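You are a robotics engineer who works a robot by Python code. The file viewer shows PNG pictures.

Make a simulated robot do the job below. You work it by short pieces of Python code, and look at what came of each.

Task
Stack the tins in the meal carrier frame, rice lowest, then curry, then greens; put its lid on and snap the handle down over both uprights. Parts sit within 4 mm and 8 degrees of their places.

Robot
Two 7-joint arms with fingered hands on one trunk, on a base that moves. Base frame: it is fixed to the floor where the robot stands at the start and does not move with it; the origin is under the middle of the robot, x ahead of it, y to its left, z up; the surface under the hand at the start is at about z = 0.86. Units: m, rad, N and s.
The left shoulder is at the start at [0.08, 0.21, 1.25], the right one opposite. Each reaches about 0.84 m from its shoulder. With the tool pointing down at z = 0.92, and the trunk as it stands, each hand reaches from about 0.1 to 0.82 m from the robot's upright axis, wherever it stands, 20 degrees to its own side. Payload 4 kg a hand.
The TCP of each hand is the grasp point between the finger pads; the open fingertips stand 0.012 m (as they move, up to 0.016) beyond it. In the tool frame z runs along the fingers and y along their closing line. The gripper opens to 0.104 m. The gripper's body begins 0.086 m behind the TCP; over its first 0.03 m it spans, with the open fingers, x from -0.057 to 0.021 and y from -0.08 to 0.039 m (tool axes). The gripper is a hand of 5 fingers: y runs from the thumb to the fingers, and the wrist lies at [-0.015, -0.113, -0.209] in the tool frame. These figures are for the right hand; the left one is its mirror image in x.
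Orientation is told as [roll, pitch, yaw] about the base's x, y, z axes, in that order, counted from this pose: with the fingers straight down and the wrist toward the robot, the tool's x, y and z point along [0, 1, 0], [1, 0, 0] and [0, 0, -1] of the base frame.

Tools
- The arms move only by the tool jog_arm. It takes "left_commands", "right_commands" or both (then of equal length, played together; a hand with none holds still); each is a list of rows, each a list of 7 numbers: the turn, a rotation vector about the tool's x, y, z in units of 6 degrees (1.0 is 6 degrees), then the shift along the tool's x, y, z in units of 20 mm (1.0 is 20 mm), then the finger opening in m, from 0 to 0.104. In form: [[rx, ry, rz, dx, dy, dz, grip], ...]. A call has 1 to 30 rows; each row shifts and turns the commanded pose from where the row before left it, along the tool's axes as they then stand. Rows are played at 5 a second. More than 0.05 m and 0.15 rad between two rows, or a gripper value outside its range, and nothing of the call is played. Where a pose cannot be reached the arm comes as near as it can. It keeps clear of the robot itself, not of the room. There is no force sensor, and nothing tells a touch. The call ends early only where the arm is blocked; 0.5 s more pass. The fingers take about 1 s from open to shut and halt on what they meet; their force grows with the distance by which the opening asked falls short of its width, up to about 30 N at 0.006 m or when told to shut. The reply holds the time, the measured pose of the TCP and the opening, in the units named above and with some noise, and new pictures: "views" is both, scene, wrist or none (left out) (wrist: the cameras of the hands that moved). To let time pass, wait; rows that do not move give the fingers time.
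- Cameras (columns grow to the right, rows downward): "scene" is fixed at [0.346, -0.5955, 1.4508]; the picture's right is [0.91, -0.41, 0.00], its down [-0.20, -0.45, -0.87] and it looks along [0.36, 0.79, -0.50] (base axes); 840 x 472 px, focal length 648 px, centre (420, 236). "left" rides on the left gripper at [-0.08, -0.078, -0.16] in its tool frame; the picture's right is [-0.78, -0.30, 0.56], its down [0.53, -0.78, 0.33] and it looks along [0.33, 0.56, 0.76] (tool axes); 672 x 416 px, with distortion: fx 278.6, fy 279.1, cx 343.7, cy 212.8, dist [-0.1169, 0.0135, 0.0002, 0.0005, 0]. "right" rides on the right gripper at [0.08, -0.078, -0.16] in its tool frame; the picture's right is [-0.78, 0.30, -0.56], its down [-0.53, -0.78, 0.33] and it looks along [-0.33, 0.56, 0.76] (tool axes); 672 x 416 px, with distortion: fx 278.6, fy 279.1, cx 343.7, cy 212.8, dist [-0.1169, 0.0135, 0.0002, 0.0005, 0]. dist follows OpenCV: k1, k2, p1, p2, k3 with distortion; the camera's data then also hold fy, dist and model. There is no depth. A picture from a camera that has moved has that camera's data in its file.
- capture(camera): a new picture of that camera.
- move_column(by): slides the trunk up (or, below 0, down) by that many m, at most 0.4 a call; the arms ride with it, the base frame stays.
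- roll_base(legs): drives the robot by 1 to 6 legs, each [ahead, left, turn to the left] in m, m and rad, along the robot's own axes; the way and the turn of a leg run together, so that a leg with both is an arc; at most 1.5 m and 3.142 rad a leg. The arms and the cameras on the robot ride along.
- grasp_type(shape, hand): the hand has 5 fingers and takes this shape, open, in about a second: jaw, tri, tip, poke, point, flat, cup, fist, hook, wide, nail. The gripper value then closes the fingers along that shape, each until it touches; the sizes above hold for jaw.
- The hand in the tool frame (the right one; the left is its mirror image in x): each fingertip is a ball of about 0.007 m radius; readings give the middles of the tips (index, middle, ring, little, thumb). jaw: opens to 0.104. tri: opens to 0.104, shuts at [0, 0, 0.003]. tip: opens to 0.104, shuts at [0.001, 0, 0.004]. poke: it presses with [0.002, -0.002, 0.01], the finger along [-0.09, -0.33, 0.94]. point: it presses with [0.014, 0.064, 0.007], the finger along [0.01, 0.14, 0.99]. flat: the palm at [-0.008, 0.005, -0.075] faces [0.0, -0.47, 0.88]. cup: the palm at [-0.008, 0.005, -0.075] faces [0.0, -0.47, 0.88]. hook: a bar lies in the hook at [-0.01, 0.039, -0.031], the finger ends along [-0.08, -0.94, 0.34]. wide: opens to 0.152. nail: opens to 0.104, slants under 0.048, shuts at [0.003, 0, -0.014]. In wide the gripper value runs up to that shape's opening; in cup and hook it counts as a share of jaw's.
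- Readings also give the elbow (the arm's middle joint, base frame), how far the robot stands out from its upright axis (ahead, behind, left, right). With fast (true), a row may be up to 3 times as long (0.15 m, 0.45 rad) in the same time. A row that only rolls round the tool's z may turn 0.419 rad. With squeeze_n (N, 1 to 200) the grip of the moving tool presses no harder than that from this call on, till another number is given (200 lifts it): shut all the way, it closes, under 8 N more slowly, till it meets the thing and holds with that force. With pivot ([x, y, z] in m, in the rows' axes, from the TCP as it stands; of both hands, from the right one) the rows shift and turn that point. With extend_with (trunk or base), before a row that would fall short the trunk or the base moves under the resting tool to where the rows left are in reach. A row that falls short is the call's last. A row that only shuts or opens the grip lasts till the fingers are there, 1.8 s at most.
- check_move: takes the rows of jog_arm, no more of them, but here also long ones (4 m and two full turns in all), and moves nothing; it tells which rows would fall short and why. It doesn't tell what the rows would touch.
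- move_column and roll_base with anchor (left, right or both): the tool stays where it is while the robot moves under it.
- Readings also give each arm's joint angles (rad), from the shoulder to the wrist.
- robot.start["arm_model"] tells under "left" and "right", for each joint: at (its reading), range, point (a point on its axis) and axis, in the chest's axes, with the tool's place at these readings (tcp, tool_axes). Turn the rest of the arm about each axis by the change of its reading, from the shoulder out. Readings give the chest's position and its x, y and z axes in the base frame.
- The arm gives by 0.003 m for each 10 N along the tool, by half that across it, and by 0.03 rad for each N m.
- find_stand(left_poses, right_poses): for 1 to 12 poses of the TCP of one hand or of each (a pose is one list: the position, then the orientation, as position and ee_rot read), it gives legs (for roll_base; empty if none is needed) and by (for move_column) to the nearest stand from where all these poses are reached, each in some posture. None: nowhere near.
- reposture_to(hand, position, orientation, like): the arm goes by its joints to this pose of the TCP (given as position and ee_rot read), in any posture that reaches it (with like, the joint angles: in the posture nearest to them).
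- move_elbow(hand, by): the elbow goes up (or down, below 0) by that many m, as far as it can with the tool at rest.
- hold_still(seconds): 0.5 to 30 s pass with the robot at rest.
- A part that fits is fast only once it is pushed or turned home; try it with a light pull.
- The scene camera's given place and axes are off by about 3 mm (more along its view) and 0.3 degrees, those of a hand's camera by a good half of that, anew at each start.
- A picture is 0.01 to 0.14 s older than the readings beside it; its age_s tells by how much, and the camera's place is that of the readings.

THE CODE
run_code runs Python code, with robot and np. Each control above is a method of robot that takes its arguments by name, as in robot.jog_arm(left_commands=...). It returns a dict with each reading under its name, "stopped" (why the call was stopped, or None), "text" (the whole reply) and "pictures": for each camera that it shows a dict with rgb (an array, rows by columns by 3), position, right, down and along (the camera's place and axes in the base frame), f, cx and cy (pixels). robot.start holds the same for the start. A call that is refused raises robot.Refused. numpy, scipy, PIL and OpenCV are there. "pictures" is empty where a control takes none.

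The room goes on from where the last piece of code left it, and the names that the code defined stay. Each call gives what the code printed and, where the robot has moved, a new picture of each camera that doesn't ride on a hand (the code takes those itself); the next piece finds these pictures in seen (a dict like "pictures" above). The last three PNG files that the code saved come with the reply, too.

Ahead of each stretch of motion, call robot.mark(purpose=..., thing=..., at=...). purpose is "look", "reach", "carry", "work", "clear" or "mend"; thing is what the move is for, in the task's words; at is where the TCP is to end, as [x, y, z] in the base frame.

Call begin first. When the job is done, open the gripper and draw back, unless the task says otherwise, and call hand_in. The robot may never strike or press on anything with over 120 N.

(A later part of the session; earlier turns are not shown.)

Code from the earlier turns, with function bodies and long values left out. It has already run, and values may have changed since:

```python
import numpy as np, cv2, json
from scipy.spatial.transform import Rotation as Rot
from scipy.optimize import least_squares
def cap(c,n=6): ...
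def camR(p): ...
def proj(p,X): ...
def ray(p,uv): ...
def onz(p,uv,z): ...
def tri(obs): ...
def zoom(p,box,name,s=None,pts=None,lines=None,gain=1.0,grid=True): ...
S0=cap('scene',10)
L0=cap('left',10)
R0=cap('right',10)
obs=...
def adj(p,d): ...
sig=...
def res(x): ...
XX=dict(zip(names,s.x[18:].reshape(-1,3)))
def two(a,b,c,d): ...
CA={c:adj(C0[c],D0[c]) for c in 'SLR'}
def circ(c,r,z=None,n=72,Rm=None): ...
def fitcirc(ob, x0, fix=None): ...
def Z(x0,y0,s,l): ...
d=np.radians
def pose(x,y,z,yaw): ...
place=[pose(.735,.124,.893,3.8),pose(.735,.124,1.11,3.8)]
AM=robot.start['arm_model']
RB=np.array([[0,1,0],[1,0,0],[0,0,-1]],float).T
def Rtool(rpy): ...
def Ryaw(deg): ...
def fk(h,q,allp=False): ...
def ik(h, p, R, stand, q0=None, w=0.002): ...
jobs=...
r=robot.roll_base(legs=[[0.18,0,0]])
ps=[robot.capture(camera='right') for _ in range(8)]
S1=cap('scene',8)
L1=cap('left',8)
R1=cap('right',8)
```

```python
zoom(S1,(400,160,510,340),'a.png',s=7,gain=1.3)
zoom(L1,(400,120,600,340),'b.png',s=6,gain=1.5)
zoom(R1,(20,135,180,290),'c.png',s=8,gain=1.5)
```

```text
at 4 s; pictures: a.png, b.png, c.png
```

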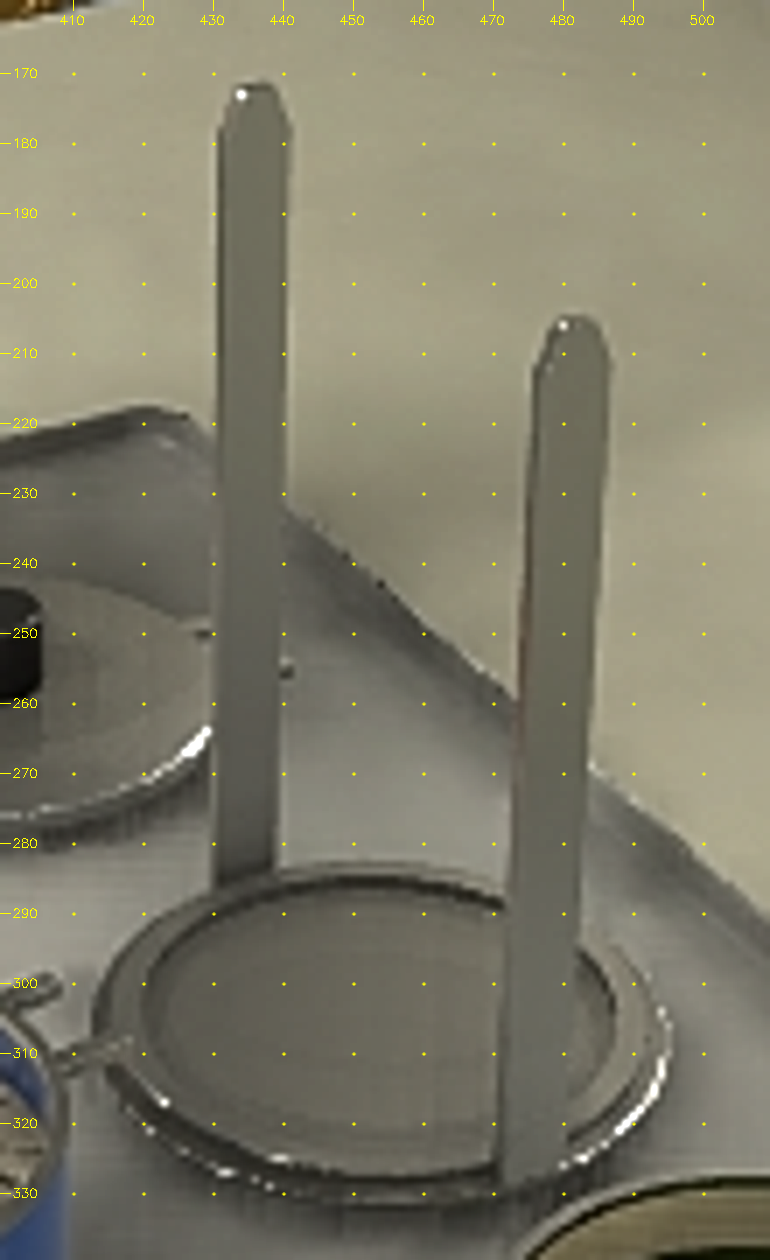

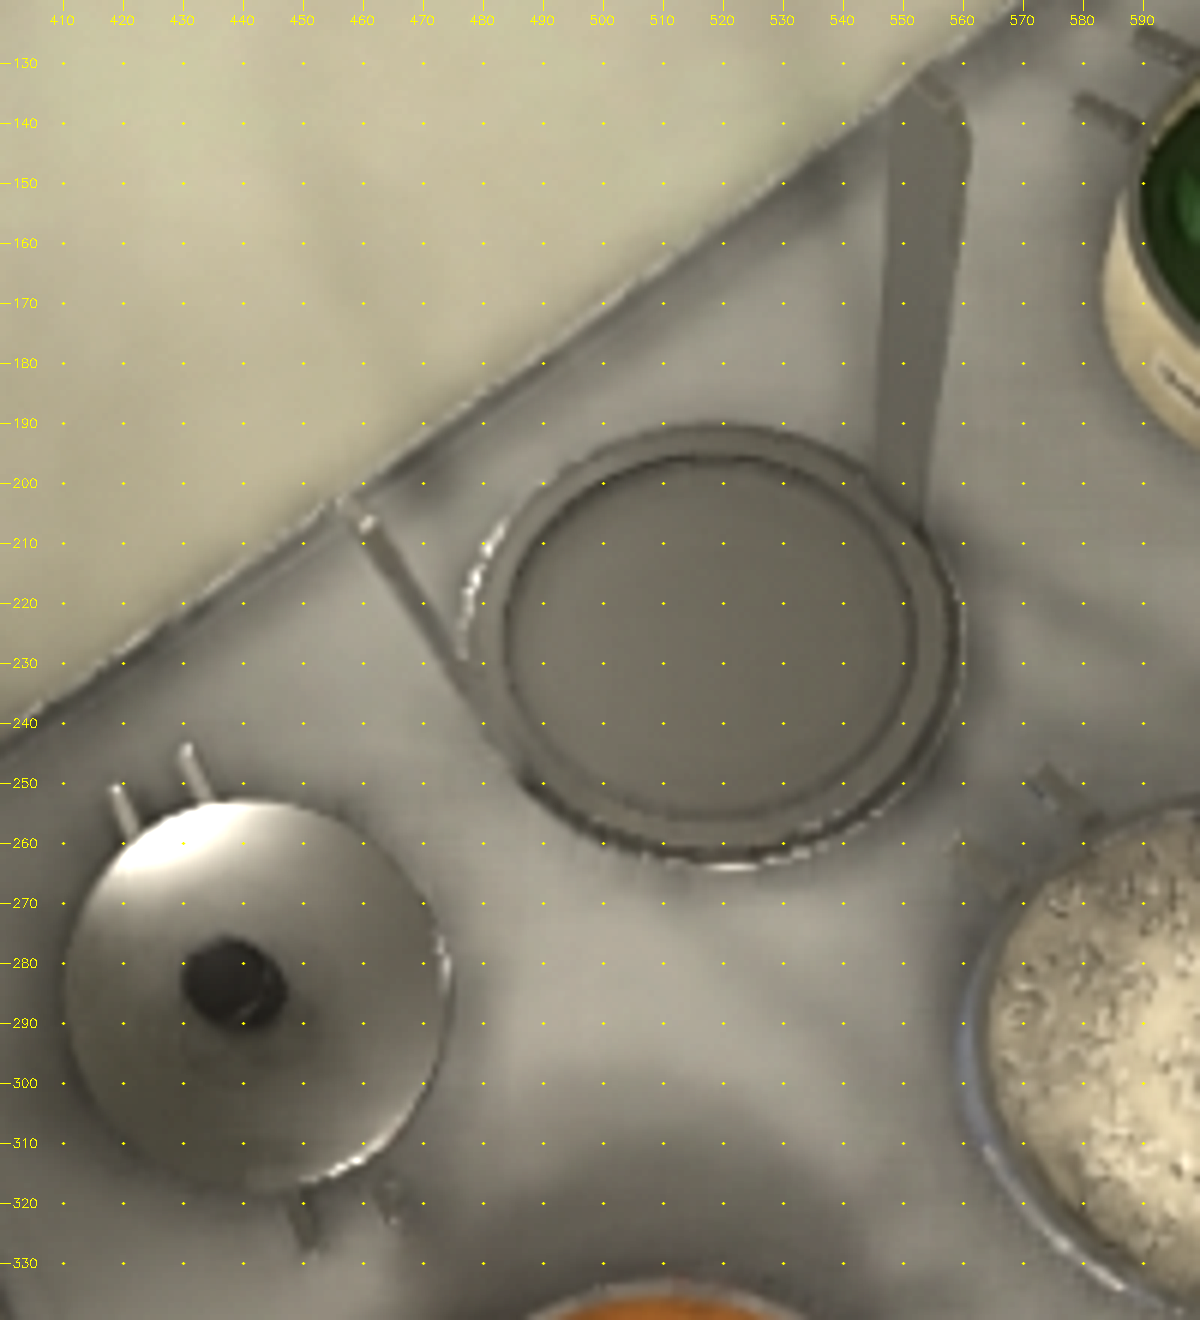

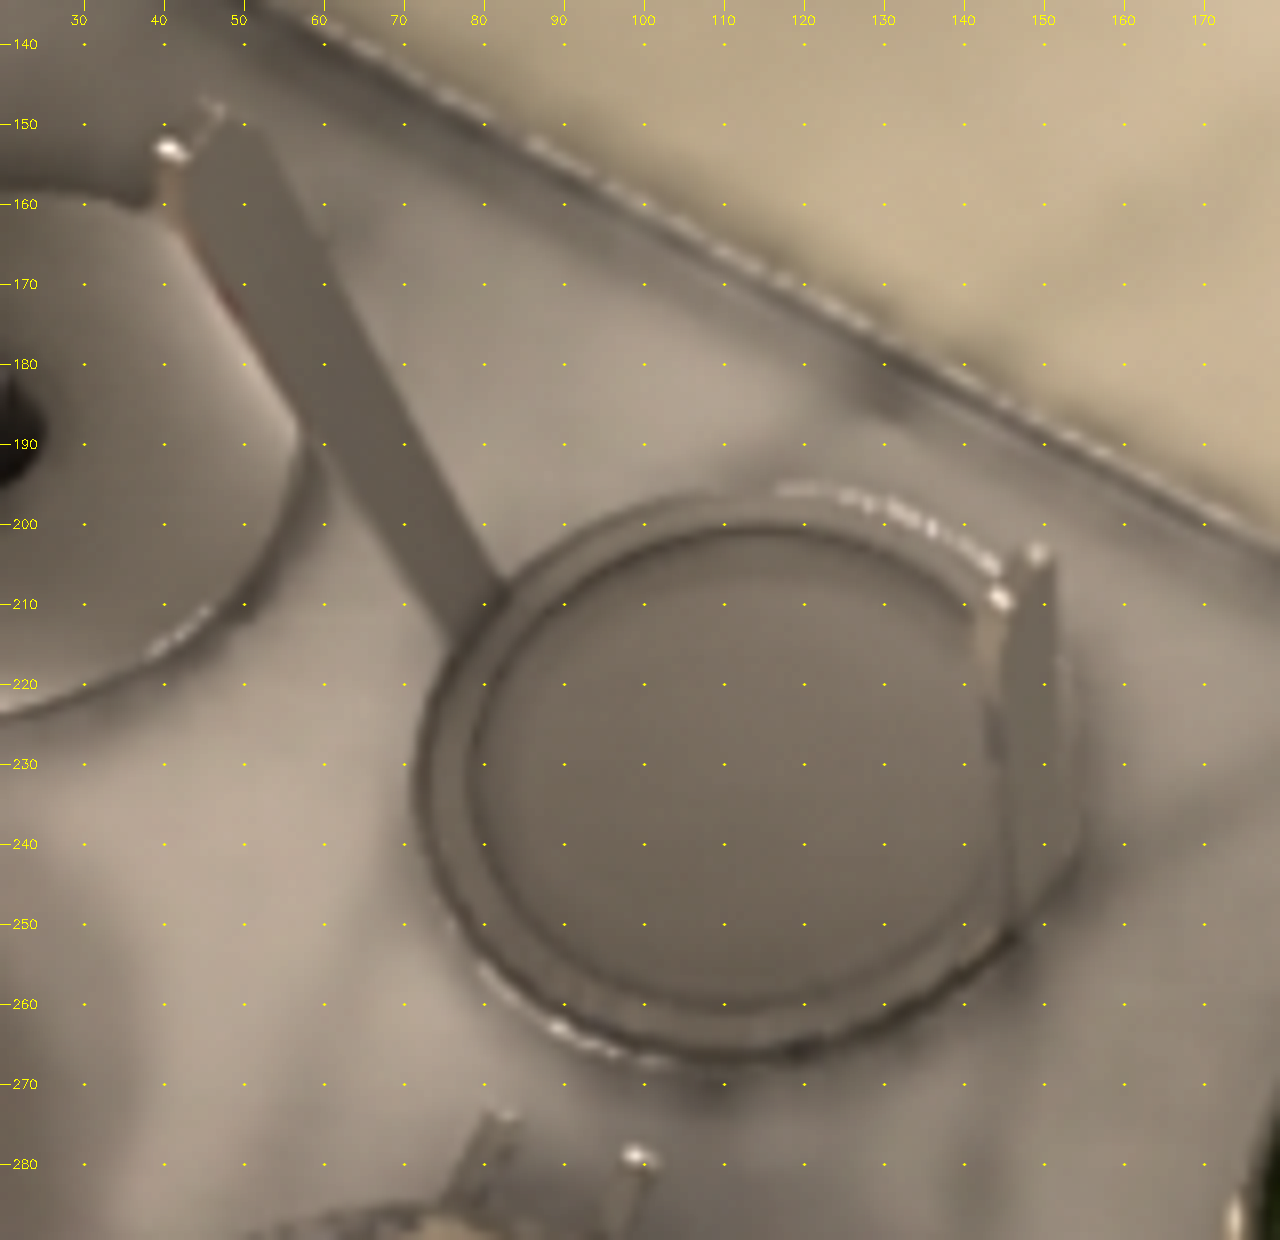

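```python
zoom(L1,(440,235,672,416),'a.png',s=6,gain=1.4)
zoom(R1,(10,225,260,400),'b.png',s=6,gain=1.5)
```

```text
at 4 s; pictures: a.png, b.png
```

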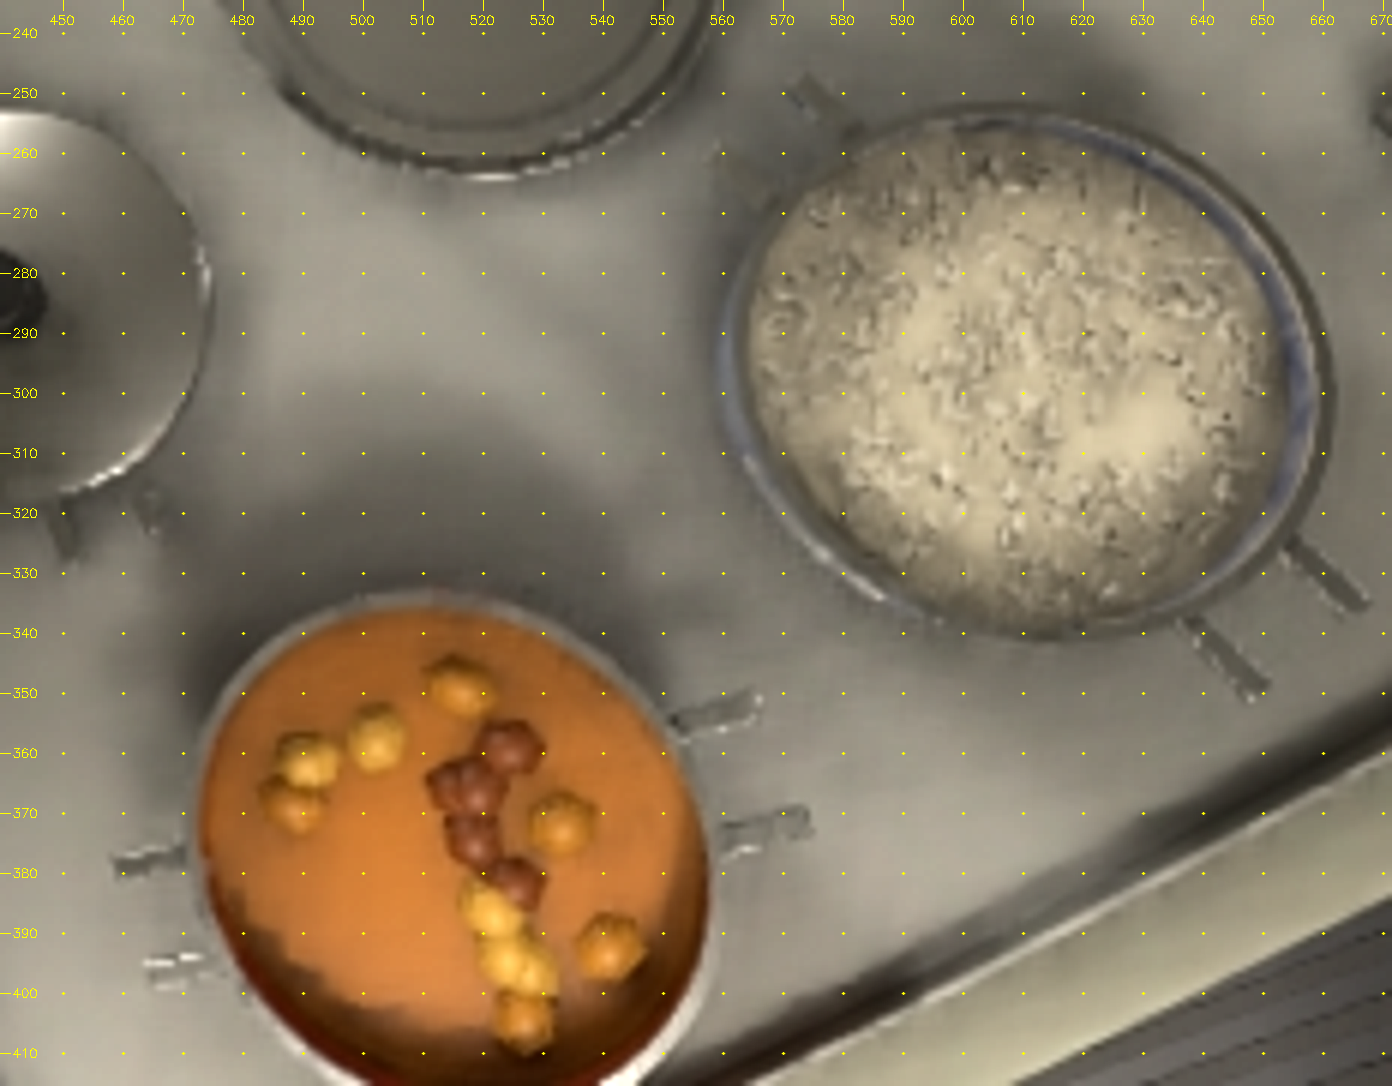

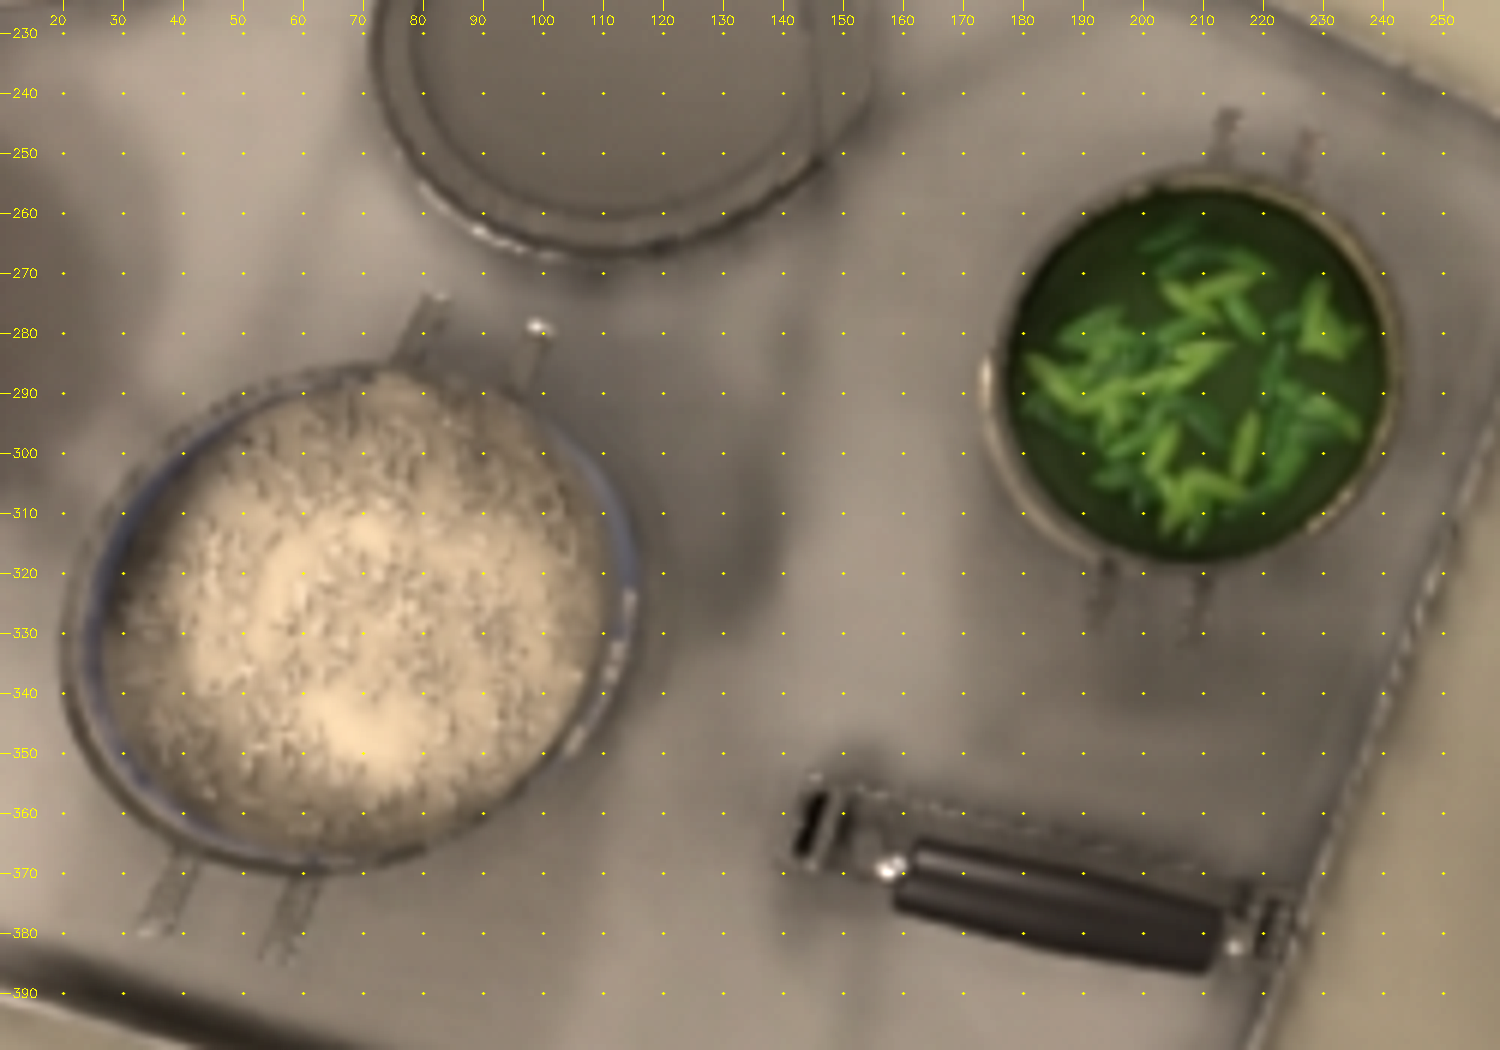

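```python
def z1(x0,y0,s,a,b): return (x0+a/s-.5,y0+b/s-.5)
add={'L1':{'upL':z1(400,120,6,355,513),'upR':z1(400,120,6,935,90),'knob':z1(400,120,6,226,980),'lP':z1(400,120,6,115,787),'lQ':z1(400,120,6,186,745),'lN':z1(400,120,6,312,1255),
 'rA':z1(440,235,6,1260,695),'rB':z1(440,235,6,1362,610),'rD':z1(440,235,6,797,85),'cE':z1(440,235,6,812,820),'cF':z1(440,235,6,762,705),'cG':z1(440,235,6,148,975),'cH':z1(440,235,6,112,867),
 'gK':z1(400,120,6,1075,100),'gM':z1(400,120,6,1135,33)},
 'R1':{'upL':z1(20,135,8,192,127),'upR':z1(20,135,8,1019,575),'rC':z1(10,225,6,437,298),'rD':z1(10,225,6,540,325),'rA':z1(10,225,6,150,935),'rB':z1(10,225,6,275,960),
 'gK':z1(10,225,6,1230,108),'gM':z1(10,225,6,1310,130),'gI':z1(10,225,6,1097,630),'gJ':z1(10,225,6,1193,645),'hL':z1(10,225,6,811,822),'hR':z1(10,225,6,1270,927)},
 'S':{'upL':(436,171.7),'upR':(481.7,205)}}
for c in add:
    for n,uv in add[c].items(): obs[n][c]=uv
views={'S':('S',S0),'L':('L',L0),'R':('R',R0),'L1':('L',L1),'R1':('R',R1)}
def BA(obs,views,verbose=True,sp=0.0007,sr=0.002):
    names=[n for n in obs if len(obs[n])>1]
    X0=np.array([tri([(views[c][1],np.array(uv)) for c,uv in obs[n].items()])[0] for n in names])
    vn=[v for v in views if views[v][0]!='S']
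    nv=18+6*len(vn)
    def cams(x):
        out={}
        for v,(c,p) in views.items():
            i='SLR'.index(c); dd=x[6*i:6*i+6].copy()
            if c!='S': j=vn.index(v); dd+=x[18+6*j:24+6*j]
            out[v]=adj(p,dd)
        return out
    def res(x):
        r=[x[:18]/np.r_[sig['S'],sig['L'],sig['R']], x[18:nv]/np.tile([sp]*3+[sr]*3,len(vn))]
        cs=cams(x); X=x[nv:].reshape(-1,3)
        for v in views:
            idx=[i for i,n in enumerate(names) if v in obs[n]]
            if idx: r.append(((proj(cs[v],X[idx])-np.array([obs[names[i]][v] for i in idx]))/0.5).ravel())
        return np.concatenate(r)
    s=least_squares(res,np.r_[np.zeros(nv),X0.ravel()],x_scale=0.001,loss='soft_l1',f_scale=2)
    XX=dict(zip(names,s.x[nv:].reshape(-1,3))); cs=cams(s.x)
    if verbose:
        print(s.x[:nv].reshape(-1,6),np.sqrt(np.mean(s.fun[nv:]**2))*.5)
        for n in names:
            e={v:np.round(proj(cs[v],XX[n])[0]-uv,1) for v,uv in obs[n].items()}
            bad={v:x for v,x in e.items() if np.abs(x).max()>1.2}
            print(n,XX[n],bad or '')
    return XX,cs,{c:s.x[6*i:6*i+6] for i,c in enumerate('SLR')}
XX,CA,D0=BA(obs,views)
two('rA','rB','rC','rD');two('cE','cF','cG','cH');two('gI','gJ','gK','gM');two('lN','lO','lP','lQ');two('upR','upR','upL','upL');two('hR','hR','hL','hL')
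```

```text
[[ 0.0015 -0.0004  0.0054  0.0032  0.0041 -0.0025]
 [-0.0004 -0.0007 -0.0008 -0.0014  0.0002 -0.0001]
 [-0.0005  0.0012 -0.0007 -0.0007  0.0022  0.0018]
 [-0.0001 -0.0001 -0.0006 -0.0002  0.0009  0.0002]
 [-0.      0.0005 -0.     -0.0006 -0.0009 -0.0002]
 [ 0.     -0.      0.0005 -0.0003 -0.0008 -0.0003]
 [-0.0001 -0.0003 -0.      0.0004  0.0016  0.0008]] 0.4247531212390599
upR [0.7376 0.0632 1.0669] 
upL [0.7296 0.1843 1.0662] 
knob [0.7083 0.2785 0.8947] 
rA [0.5105 0.0844 0.9105] {'L': array([0.6, 1.7])}
rB [0.5153 0.0602 0.9102] 
rC [0.6526 0.1119 0.9092] 
rD [0.6572 0.0887 0.9092] {'L1': array([-1.3, -0.4])}
cE [0.5241 0.1706 0.9094] 
cF [0.5478 0.1674 0.9091] 
cG [0.5448 0.3124 0.9119] 
cH [0.5687 0.3098 0.9104] 
gI [ 0.6496 -0.0636  0.9094] 
gJ [ 0.6563 -0.0872  0.9101] 
gK [ 0.7897 -0.0251  0.909 ] 
gM [ 0.7961 -0.0485  0.909 ] 
lN [0.638  0.2955 0.8709] 
lO [0.637  0.2712 0.8701] 
lP [0.784  0.2871 0.8662] 
lQ [0.7816 0.2619 0.87  ] 
hL [ 0.5804 -0.0262  0.8767] {'S': array([ 1.5, -0.2])}
hR [ 0.598  -0.1466  0.878 ] 
centre [0.5839 0.0863 0.9098] len 0.14475676744704163 ang 11.146568078642975 gap 0.024743318929109383 0.023561511611372953
centre [0.5463 0.24   0.9102] len 0.14362760349761797 ang 81.64987071338355 gap 0.023917033431656822 0.024169351952869383
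centre [ 0.7229 -0.0561  0.9094] len 0.1451182780784298 ang 15.424706389340832 gap 0.024507989856781515 0.02426826948333202
centre [0.7101 0.2789 0.8693] len 0.14562764134609257 ang -3.465814257686771 gap 0.024391610266252847 0.025569665100224688
centre [0.7336 0.1238 1.0665] len 0.12136984591883009 ang 93.81448801090282 gap 0.0 0.0
centre [ 0.5892 -0.0864  0.8773] len 0.1217022561054976 ang 98.30580853447991 gap 0.0 0.0
at 4 s; pictures: none, as the robot has not moved
```

```python
robot.mark(purpose='reach',thing='rice tin',at=[0.578,0.085,0.895])
r=robot.grasp_type(shape='wide',hand='right'); print(r['text']); last=r
S2=cap('scene',6); R2=cap('right',4)
zoom(S2,(430,0,700,160),'a.png',s=5,gain=1.6)
zoom(R2,(0,0,672,416),'b.png',s=2,gain=1.5,grid=False)
```

```text
clock: 4.7
left_position: [0.6738, 0.2671, 1.1995]
left_ee_rot: [-0.002, 0.002, -0.004]
left_finger_gap: 0.104
left_shape: jaw
left_fingertips: [[-0.0062, 0.0584, 0.0036], [0.0108, 0.0596, 0.0036], [0.0272, 0.0595, 0.0004], [0.0428, 0.0569, -0.0189], [0.0009, -0.0599, 0.0027]]
left_joint angles: [0.681, 1.009, -0.527, 1.895, 0.644, -2.016, 0.3]
left_elbow: [0.4446, 0.371, 1.146]
right_position: [0.713, -0.0936, 1.248]
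right_ee_rot: [-0.003, 0.003, -0.003]
right_finger_gap: 0.1499
right_shape: wide
right_fingertips: [[0.0055, 0.082, -0.014], [-0.01, 0.0808, -0.0117], [-0.0282, 0.0809, -0.0145], [-0.0454, 0.0755, -0.0354], [0.0, -0.0833, -0.0142]]
right_joint angles: [-0.597, 1.175, 0.387, 1.646, -0.614, -2.018, -0.168]
right_elbow: [0.4775, -0.053, 1.1879]
trunk travel left (down, up): [-0.695, 0.145]
robot x, y, heading: [0.1765, 0.001, -0.002]
stands out: [0.63, 0.27, 0.442, 0.298]
chest position: [0.1815, 0.0015, 1.321]
chest axes: [[1.0, -0.0041, -0.0026], [0.0041, 1.0, -0.001], [0.0026, 0.001, 1.0]]
at 5 s; pictures: scene, a.png, b.png
```

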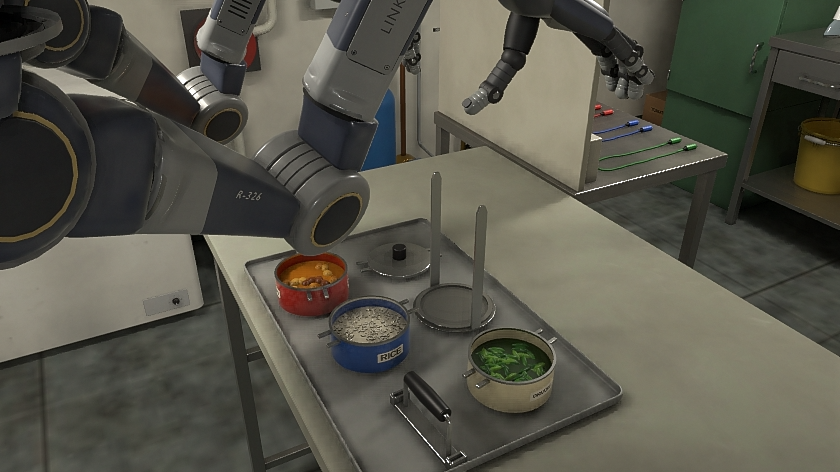

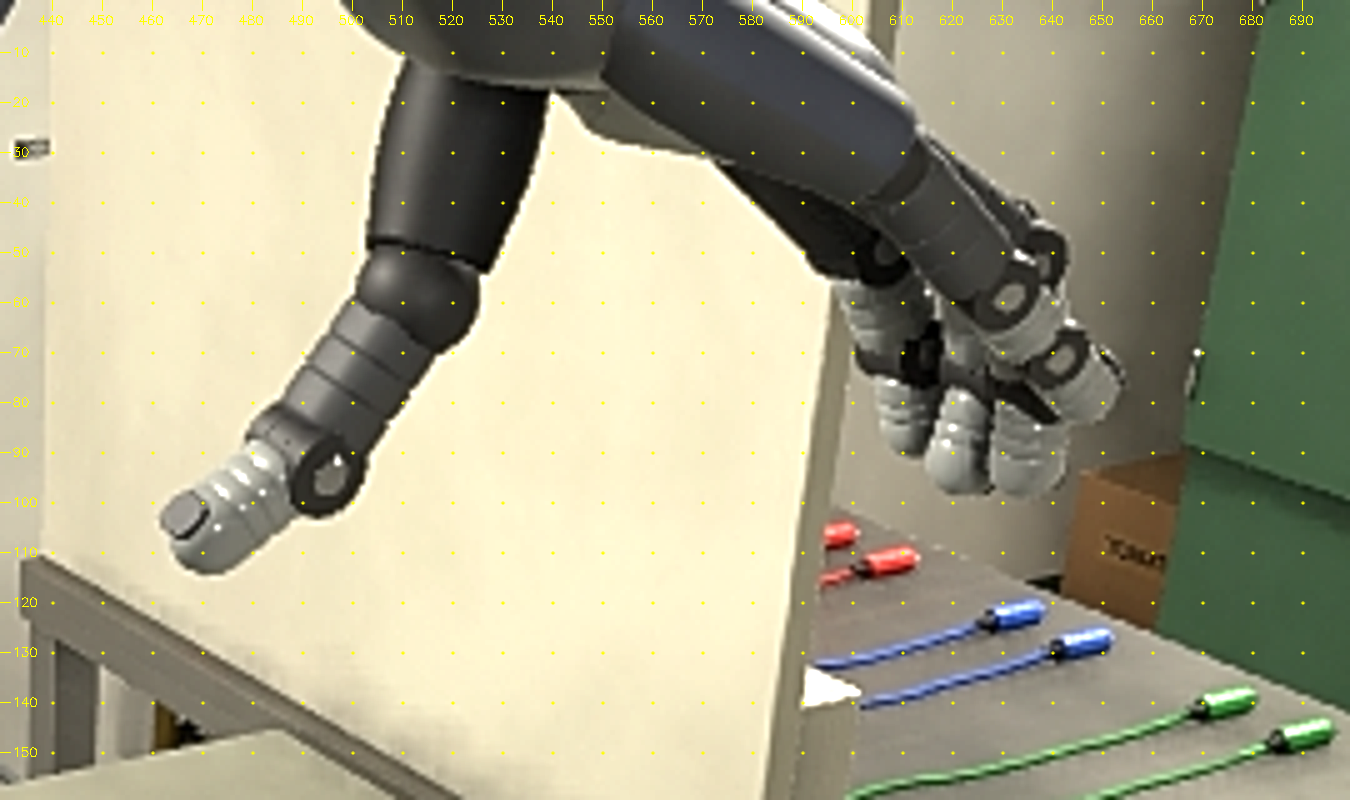

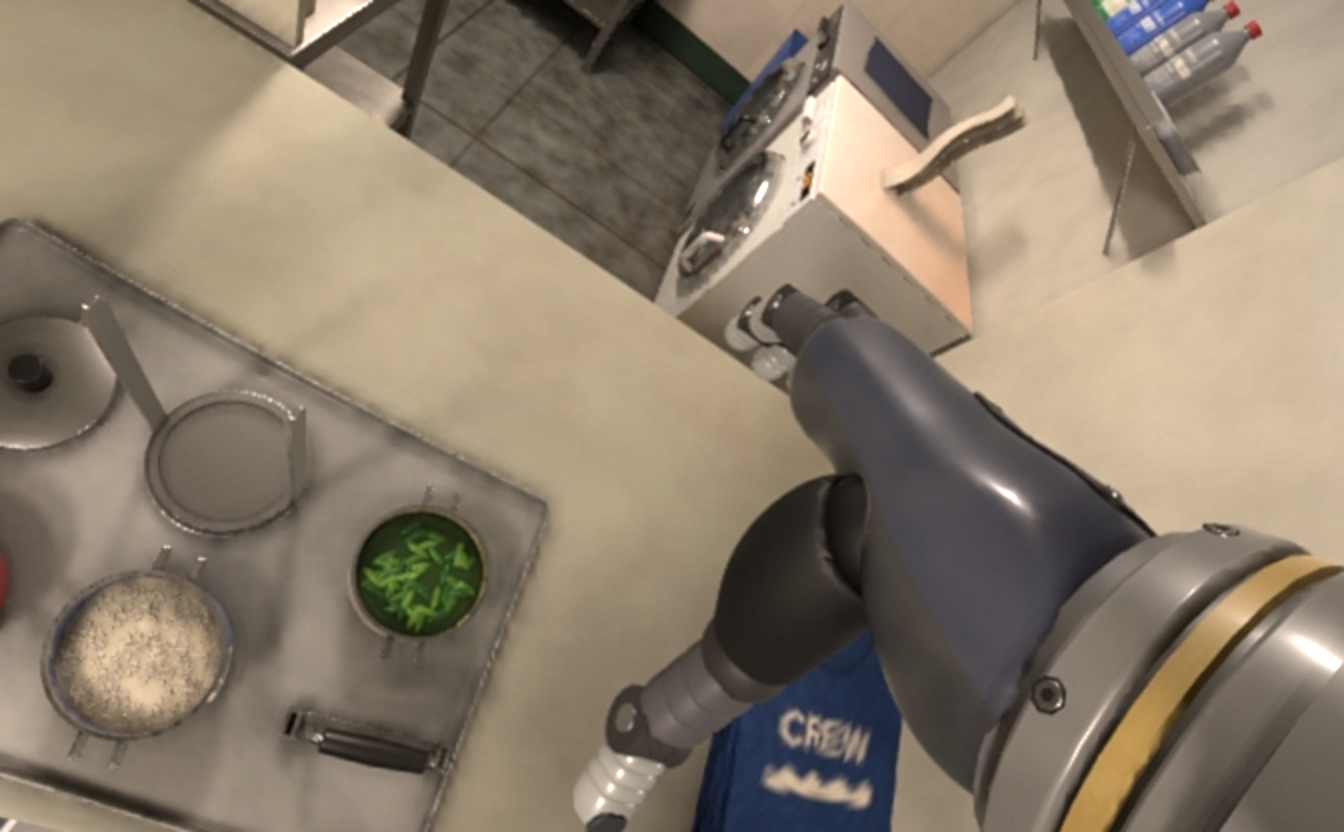

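```python
from scipy.interpolate import PchipInterpolator, CubicSpline
def meas(r,h): return np.array(r[h+'_position']),Rtool(r[h+'_ee_rot'])
CMD={'left':(np.array([.6733,.2664,1.199]),Rtool([0,0.001,-.004])),'right':(np.array([.7136,-.0937,1.2478]),Rtool([0,0.001,-.004]))}
GR={'left':.104,'right':.152}
def rpy(R): return Rot.from_matrix(R@RB.T).as_euler('xyz')
def path(h,keys,n,ease=True):
    """keys: (fraction, pos, R or yaw_deg, grip); smooth path from the commanded pose"""
    p0,R0=CMD[h]; T=[0]; V=[np.r_[p0,rpy(R0),GR[h]]]
    for t,p,R,g in keys:
        if np.isscalar(R): R=Ryaw(R)
        T.append(t); V.append(np.r_[p,rpy(R),GR[h] if g is None else g])
    f=PchipInterpolator(T,np.array(V)); u=np.arange(1,n+1)/n
    if ease: u=0.45*u+0.55*(3*u**2-2*u**3)
    return [(v[:3],Rtool(v[3:6]),float(v[6])) for v in f(u)]
def torows(h,poses):
    p,R=CMD[h]; out=[]
    for q,Q,g in poses:
        w=Rot.from_matrix(R.T@Q).as_rotvec(); dd=R.T@(q-p)
        assert np.linalg.norm(w)<.149 and np.linalg.norm(dd)<.0495,(np.linalg.norm(w),np.linalg.norm(dd))
        out.append([*(w/np.radians(6)).tolist(),*(dd/.02).tolist(),round(g,4)]); p,R=q,Q
    return out
def show(r,hs=('left','right')):
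    print('t',r['clock'],'stopped',r['stopped'])
    for h in hs:
        p,R=meas(r,h); print(h,p,'rpy',np.degrees(r[h+'_ee_rot']).round(2),'err mm',((p-CMD[h][0])*1e3).round(1),'deg',np.degrees(Rot.from_matrix(R@CMD[h][1].T).as_rotvec()).round(2),'gap',r[h+'_finger_gap'],'elbow',r[h+'_elbow'])
        print('   q',r[h+'_joint angles'],'tips',r[h+'_fingertips'])
def go(left=None,right=None,check=False,**kw):
    global last
    a={}
    if left: a['left_commands']=torows('left',left)
    if right: a['right_commands']=torows('right',right)
    if check: print(robot.check_move(**a)['text']); return
    r=robot.jog_arm(**a,**kw); last=r
    for h,ps in (('left',left),('right',right)):
        if ps: CMD[h]=(ps[-1][0].copy(),ps[-1][1].copy()); GR[h]=ps[-1][2]
    show(r,[h for h,ps in (('left',left),('right',right)) if ps])
    if r['stopped']: print(r['text'])
    return r
MOUNT={}
for h,p in (('left',cap('left',1)),('right',R2)):
    t,R=meas(last,h); MOUNT[h]=(R.T@(p['position']-t),camR(p)@R); print(h,MOUNT[h])
def fakecam(h,t,R):
    q=dict(L1 if h=='left' else R1); q['position']=t+R@MOUNT[h][0]; q['right'],q['down'],q['along']=MOUNT[h][1]@R.T; return q
FR=np.array([.7336,.1238]); FY=3.8
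rice=np.array([.5839,.0860]); ry=101.1
pr=np.r_[rice,0.96]+Ryaw(ry)@[.006,0,0]
lw=np.array([.56,.36,1.08])
c=fakecam('left',lw,Ryaw(-8)); print(proj(c,[XX['upL'],XX['upR'],[*FR,.87],[*rice,.91],[.546,.24,.91]]))
PR=path('right',[(.55,[.60,.045,1.12],68,.135),(.8,pr+[0,0,.06],95,.128),(1,pr,ry,.128)],20)
PL=path('left',[(.6,lw+[0.01,0,.03],-8,.104),(1,lw,-8,.104)],20)
go(PL,PR,check=True)
```

```text
left (array([-0.0812, -0.0787, -0.1594]), array([[-0.7756, -0.2958,  0.5576],
       [ 0.5355, -0.776 ,  0.3332],
       [ 0.3341,  0.5571,  0.7603]]))
right (array([ 0.0795, -0.0778, -0.1595]), array([[-0.7768,  0.295 , -0.5564],
       [-0.5342, -0.7767,  0.3339],
       [-0.3336,  0.5566,  0.7609]]))
[[413.942   22.3502]
 [497.6152 -59.043 ]
 [491.4969 102.2428]
 [605.5932 122.158 ]
 [521.8201 236.5638]]
every row is in reach
left fingertips at the last pose, as now bent (base frame): [[0.616, 0.344, 1.077], [0.619, 0.361, 1.076], [0.622, 0.378, 1.08], [0.622, 0.393, 1.099], [0.501, 0.367, 1.078]]
right fingertips at the last pose, as now bent (base frame): [[0.555, 0.163, 0.974], [0.572, 0.165, 0.972], [0.589, 0.168, 0.975], [0.607, 0.167, 0.996], [0.593, 0.002, 0.975]]
at 5 s; pictures: scene
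```

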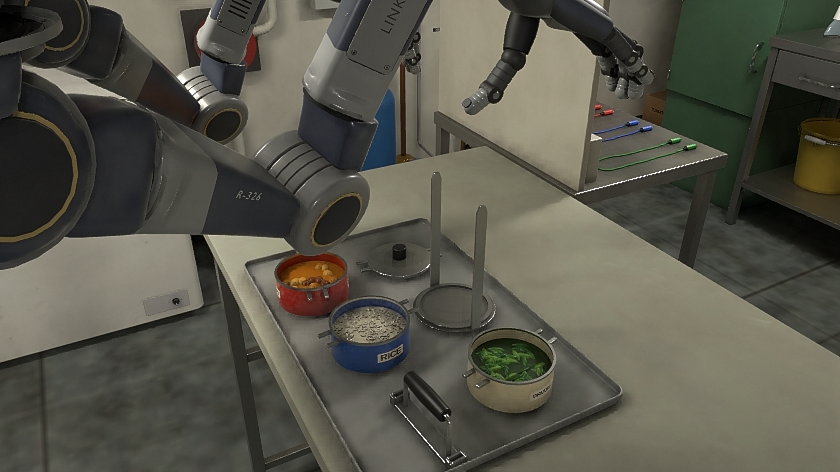

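```python
lw=np.array([.60,.37,1.17])
c=fakecam('left',lw,Ryaw(-15)); print(proj(c,[XX['upL'],XX['upR'],[*FR,.87],[*rice,.91],[.546,.24,.91],[.7376,.0632,1.11]]))
PL=path('left',[(1,lw,-15,.104)],20)
t=robot.check_move(left_commands=torows('left',PL),right_commands=torows('right',PR))['text']; print(t)
if t.startswith('every row'):
    robot.mark(purpose='reach',thing='rice tin',at=pr.tolist())
    r=go(PL,PR)
    S3=cap('scene',6); R3=cap('right',6); L3=cap('left',6)
    rim=[circ([*rice,.912],.0555)]
    zoom(adj(R3,D0['R']),(0,0,672,416),'a.png',s=2,gain=1.4,grid=False,lines=rim,pts=list(XX.values()))
    zoom(adj(L3,D0['L']),(0,0,672,416),'b.png',s=2,gain=1.4,grid=False,lines=rim,pts=list(XX.values()))
```

```text
[[446.4764  93.0179]
 [508.3471  19.1328]
 [500.1174 141.6372]
 [603.0746 158.9481]
 [547.2444 261.0663]
 [502.4825 -12.4818]]
every row is in reach
left fingertips at the last pose, as now bent (base frame): [[0.653, 0.347, 1.168], [0.659, 0.364, 1.167], [0.664, 0.38, 1.171], [0.665, 0.395, 1.19], [0.542, 0.384, 1.169]]
right fingertips at the last pose, as now bent (base frame): [[0.555, 0.163, 0.974], [0.572, 0.165, 0.972], [0.589, 0.168, 0.975], [0.607, 0.167, 0.996], [0.593, 0.002, 0.975]]
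t 9.8 stopped None
left [0.5988 0.3691 1.17  ] rpy [ -0.29   0.06 -14.73] err mm [-1.2 -0.9  0. ] deg [-0.26  0.13  0.28] gap 0.104 elbow [0.2974, 0.4579, 1.1551]
   q [1.365, 1.038, -0.806, 1.916, 1.22, -1.752, -0.07] tips [[-0.0062, 0.0584, 0.0036], [0.0108, 0.0596, 0.0036], [0.0272, 0.0595, 0.0004], [0.0428, 0.0569, -0.0189], [0.0009, -0.0599, 0.0027]]
right [0.5772 0.083  0.9603] rpy [  0.23   0.06 101.13] err mm [-0.8 -1.8  0.3] deg [-0.1   0.21  0.03] gap 0.1293 elbow [0.3238, -0.0332, 1.0849]
   q [-1.131, 0.714, 1.035, 1.433, 0.049, -1.836, -1.532] tips [[0.0062, 0.0713, -0.0052], [-0.011, 0.0713, -0.0042], [-0.0274, 0.0719, -0.0072], [-0.0413, 0.0655, -0.026], [0.0001, -0.0717, -0.0047]]
at 10 s; pictures: scene, a.png, b.png
```

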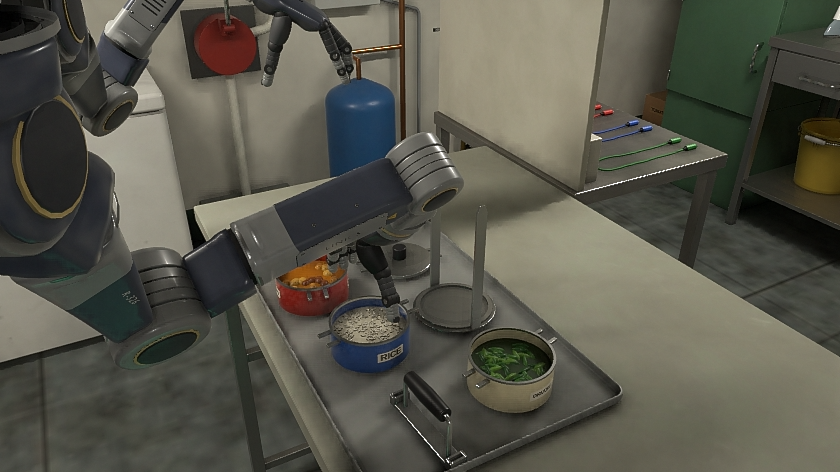

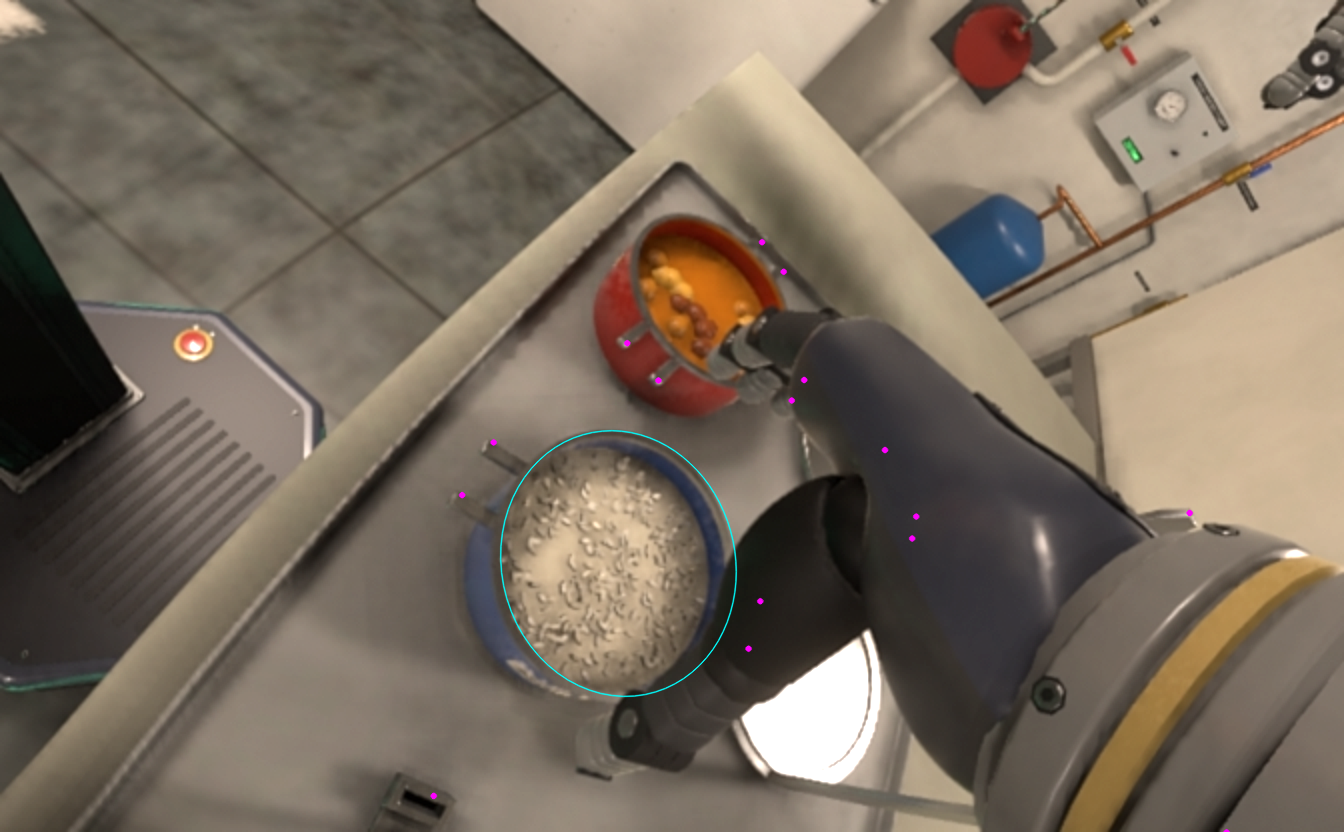

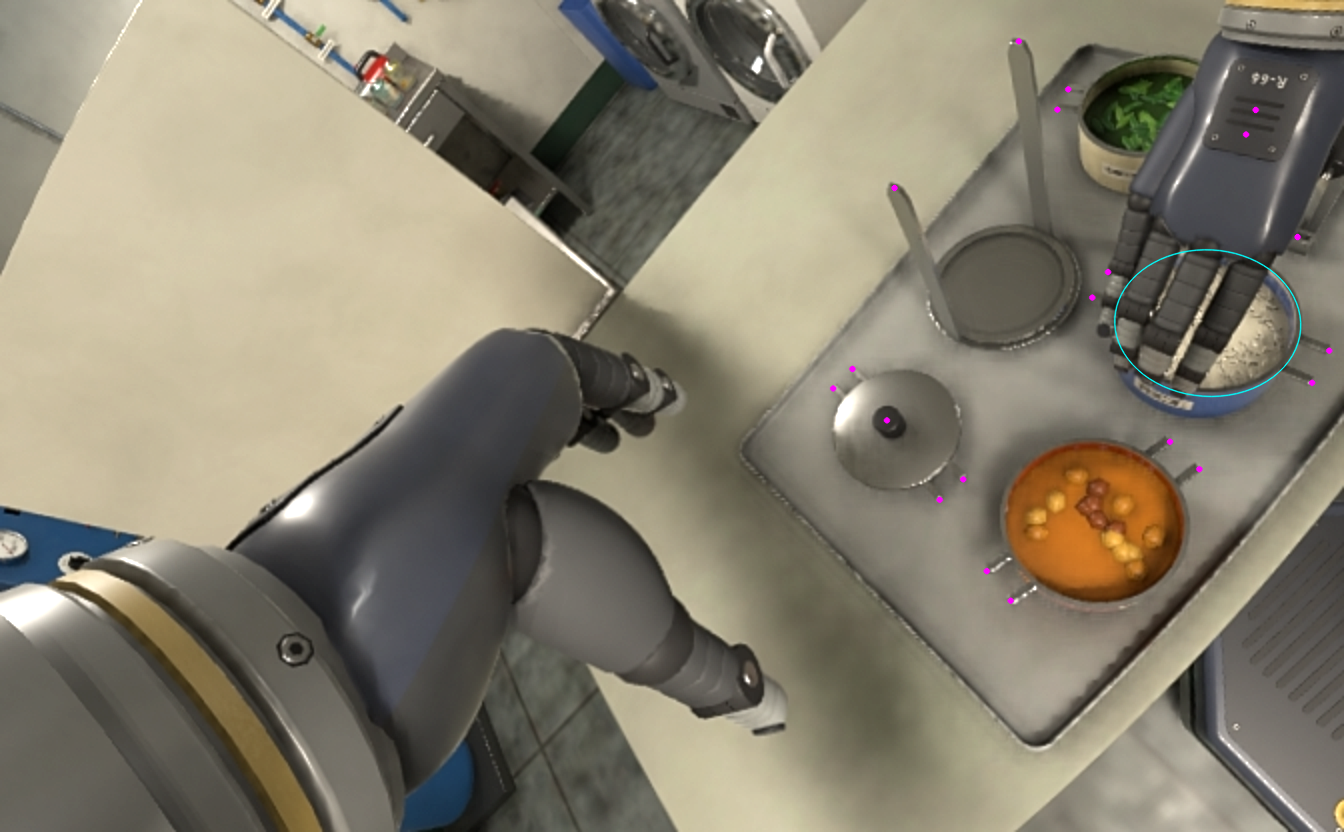

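```python
zoom(R3,(180,190,400,416),'a.png',s=5,gain=1.6)
zoom(R3,(285,95,420,215),'b.png',s=8,gain=1.6)
zoom(L3,(400,0,672,310),'c.png',s=4,gain=1.3)
```

```text
at 10 s; pictures: a.png, b.png, c.png
```

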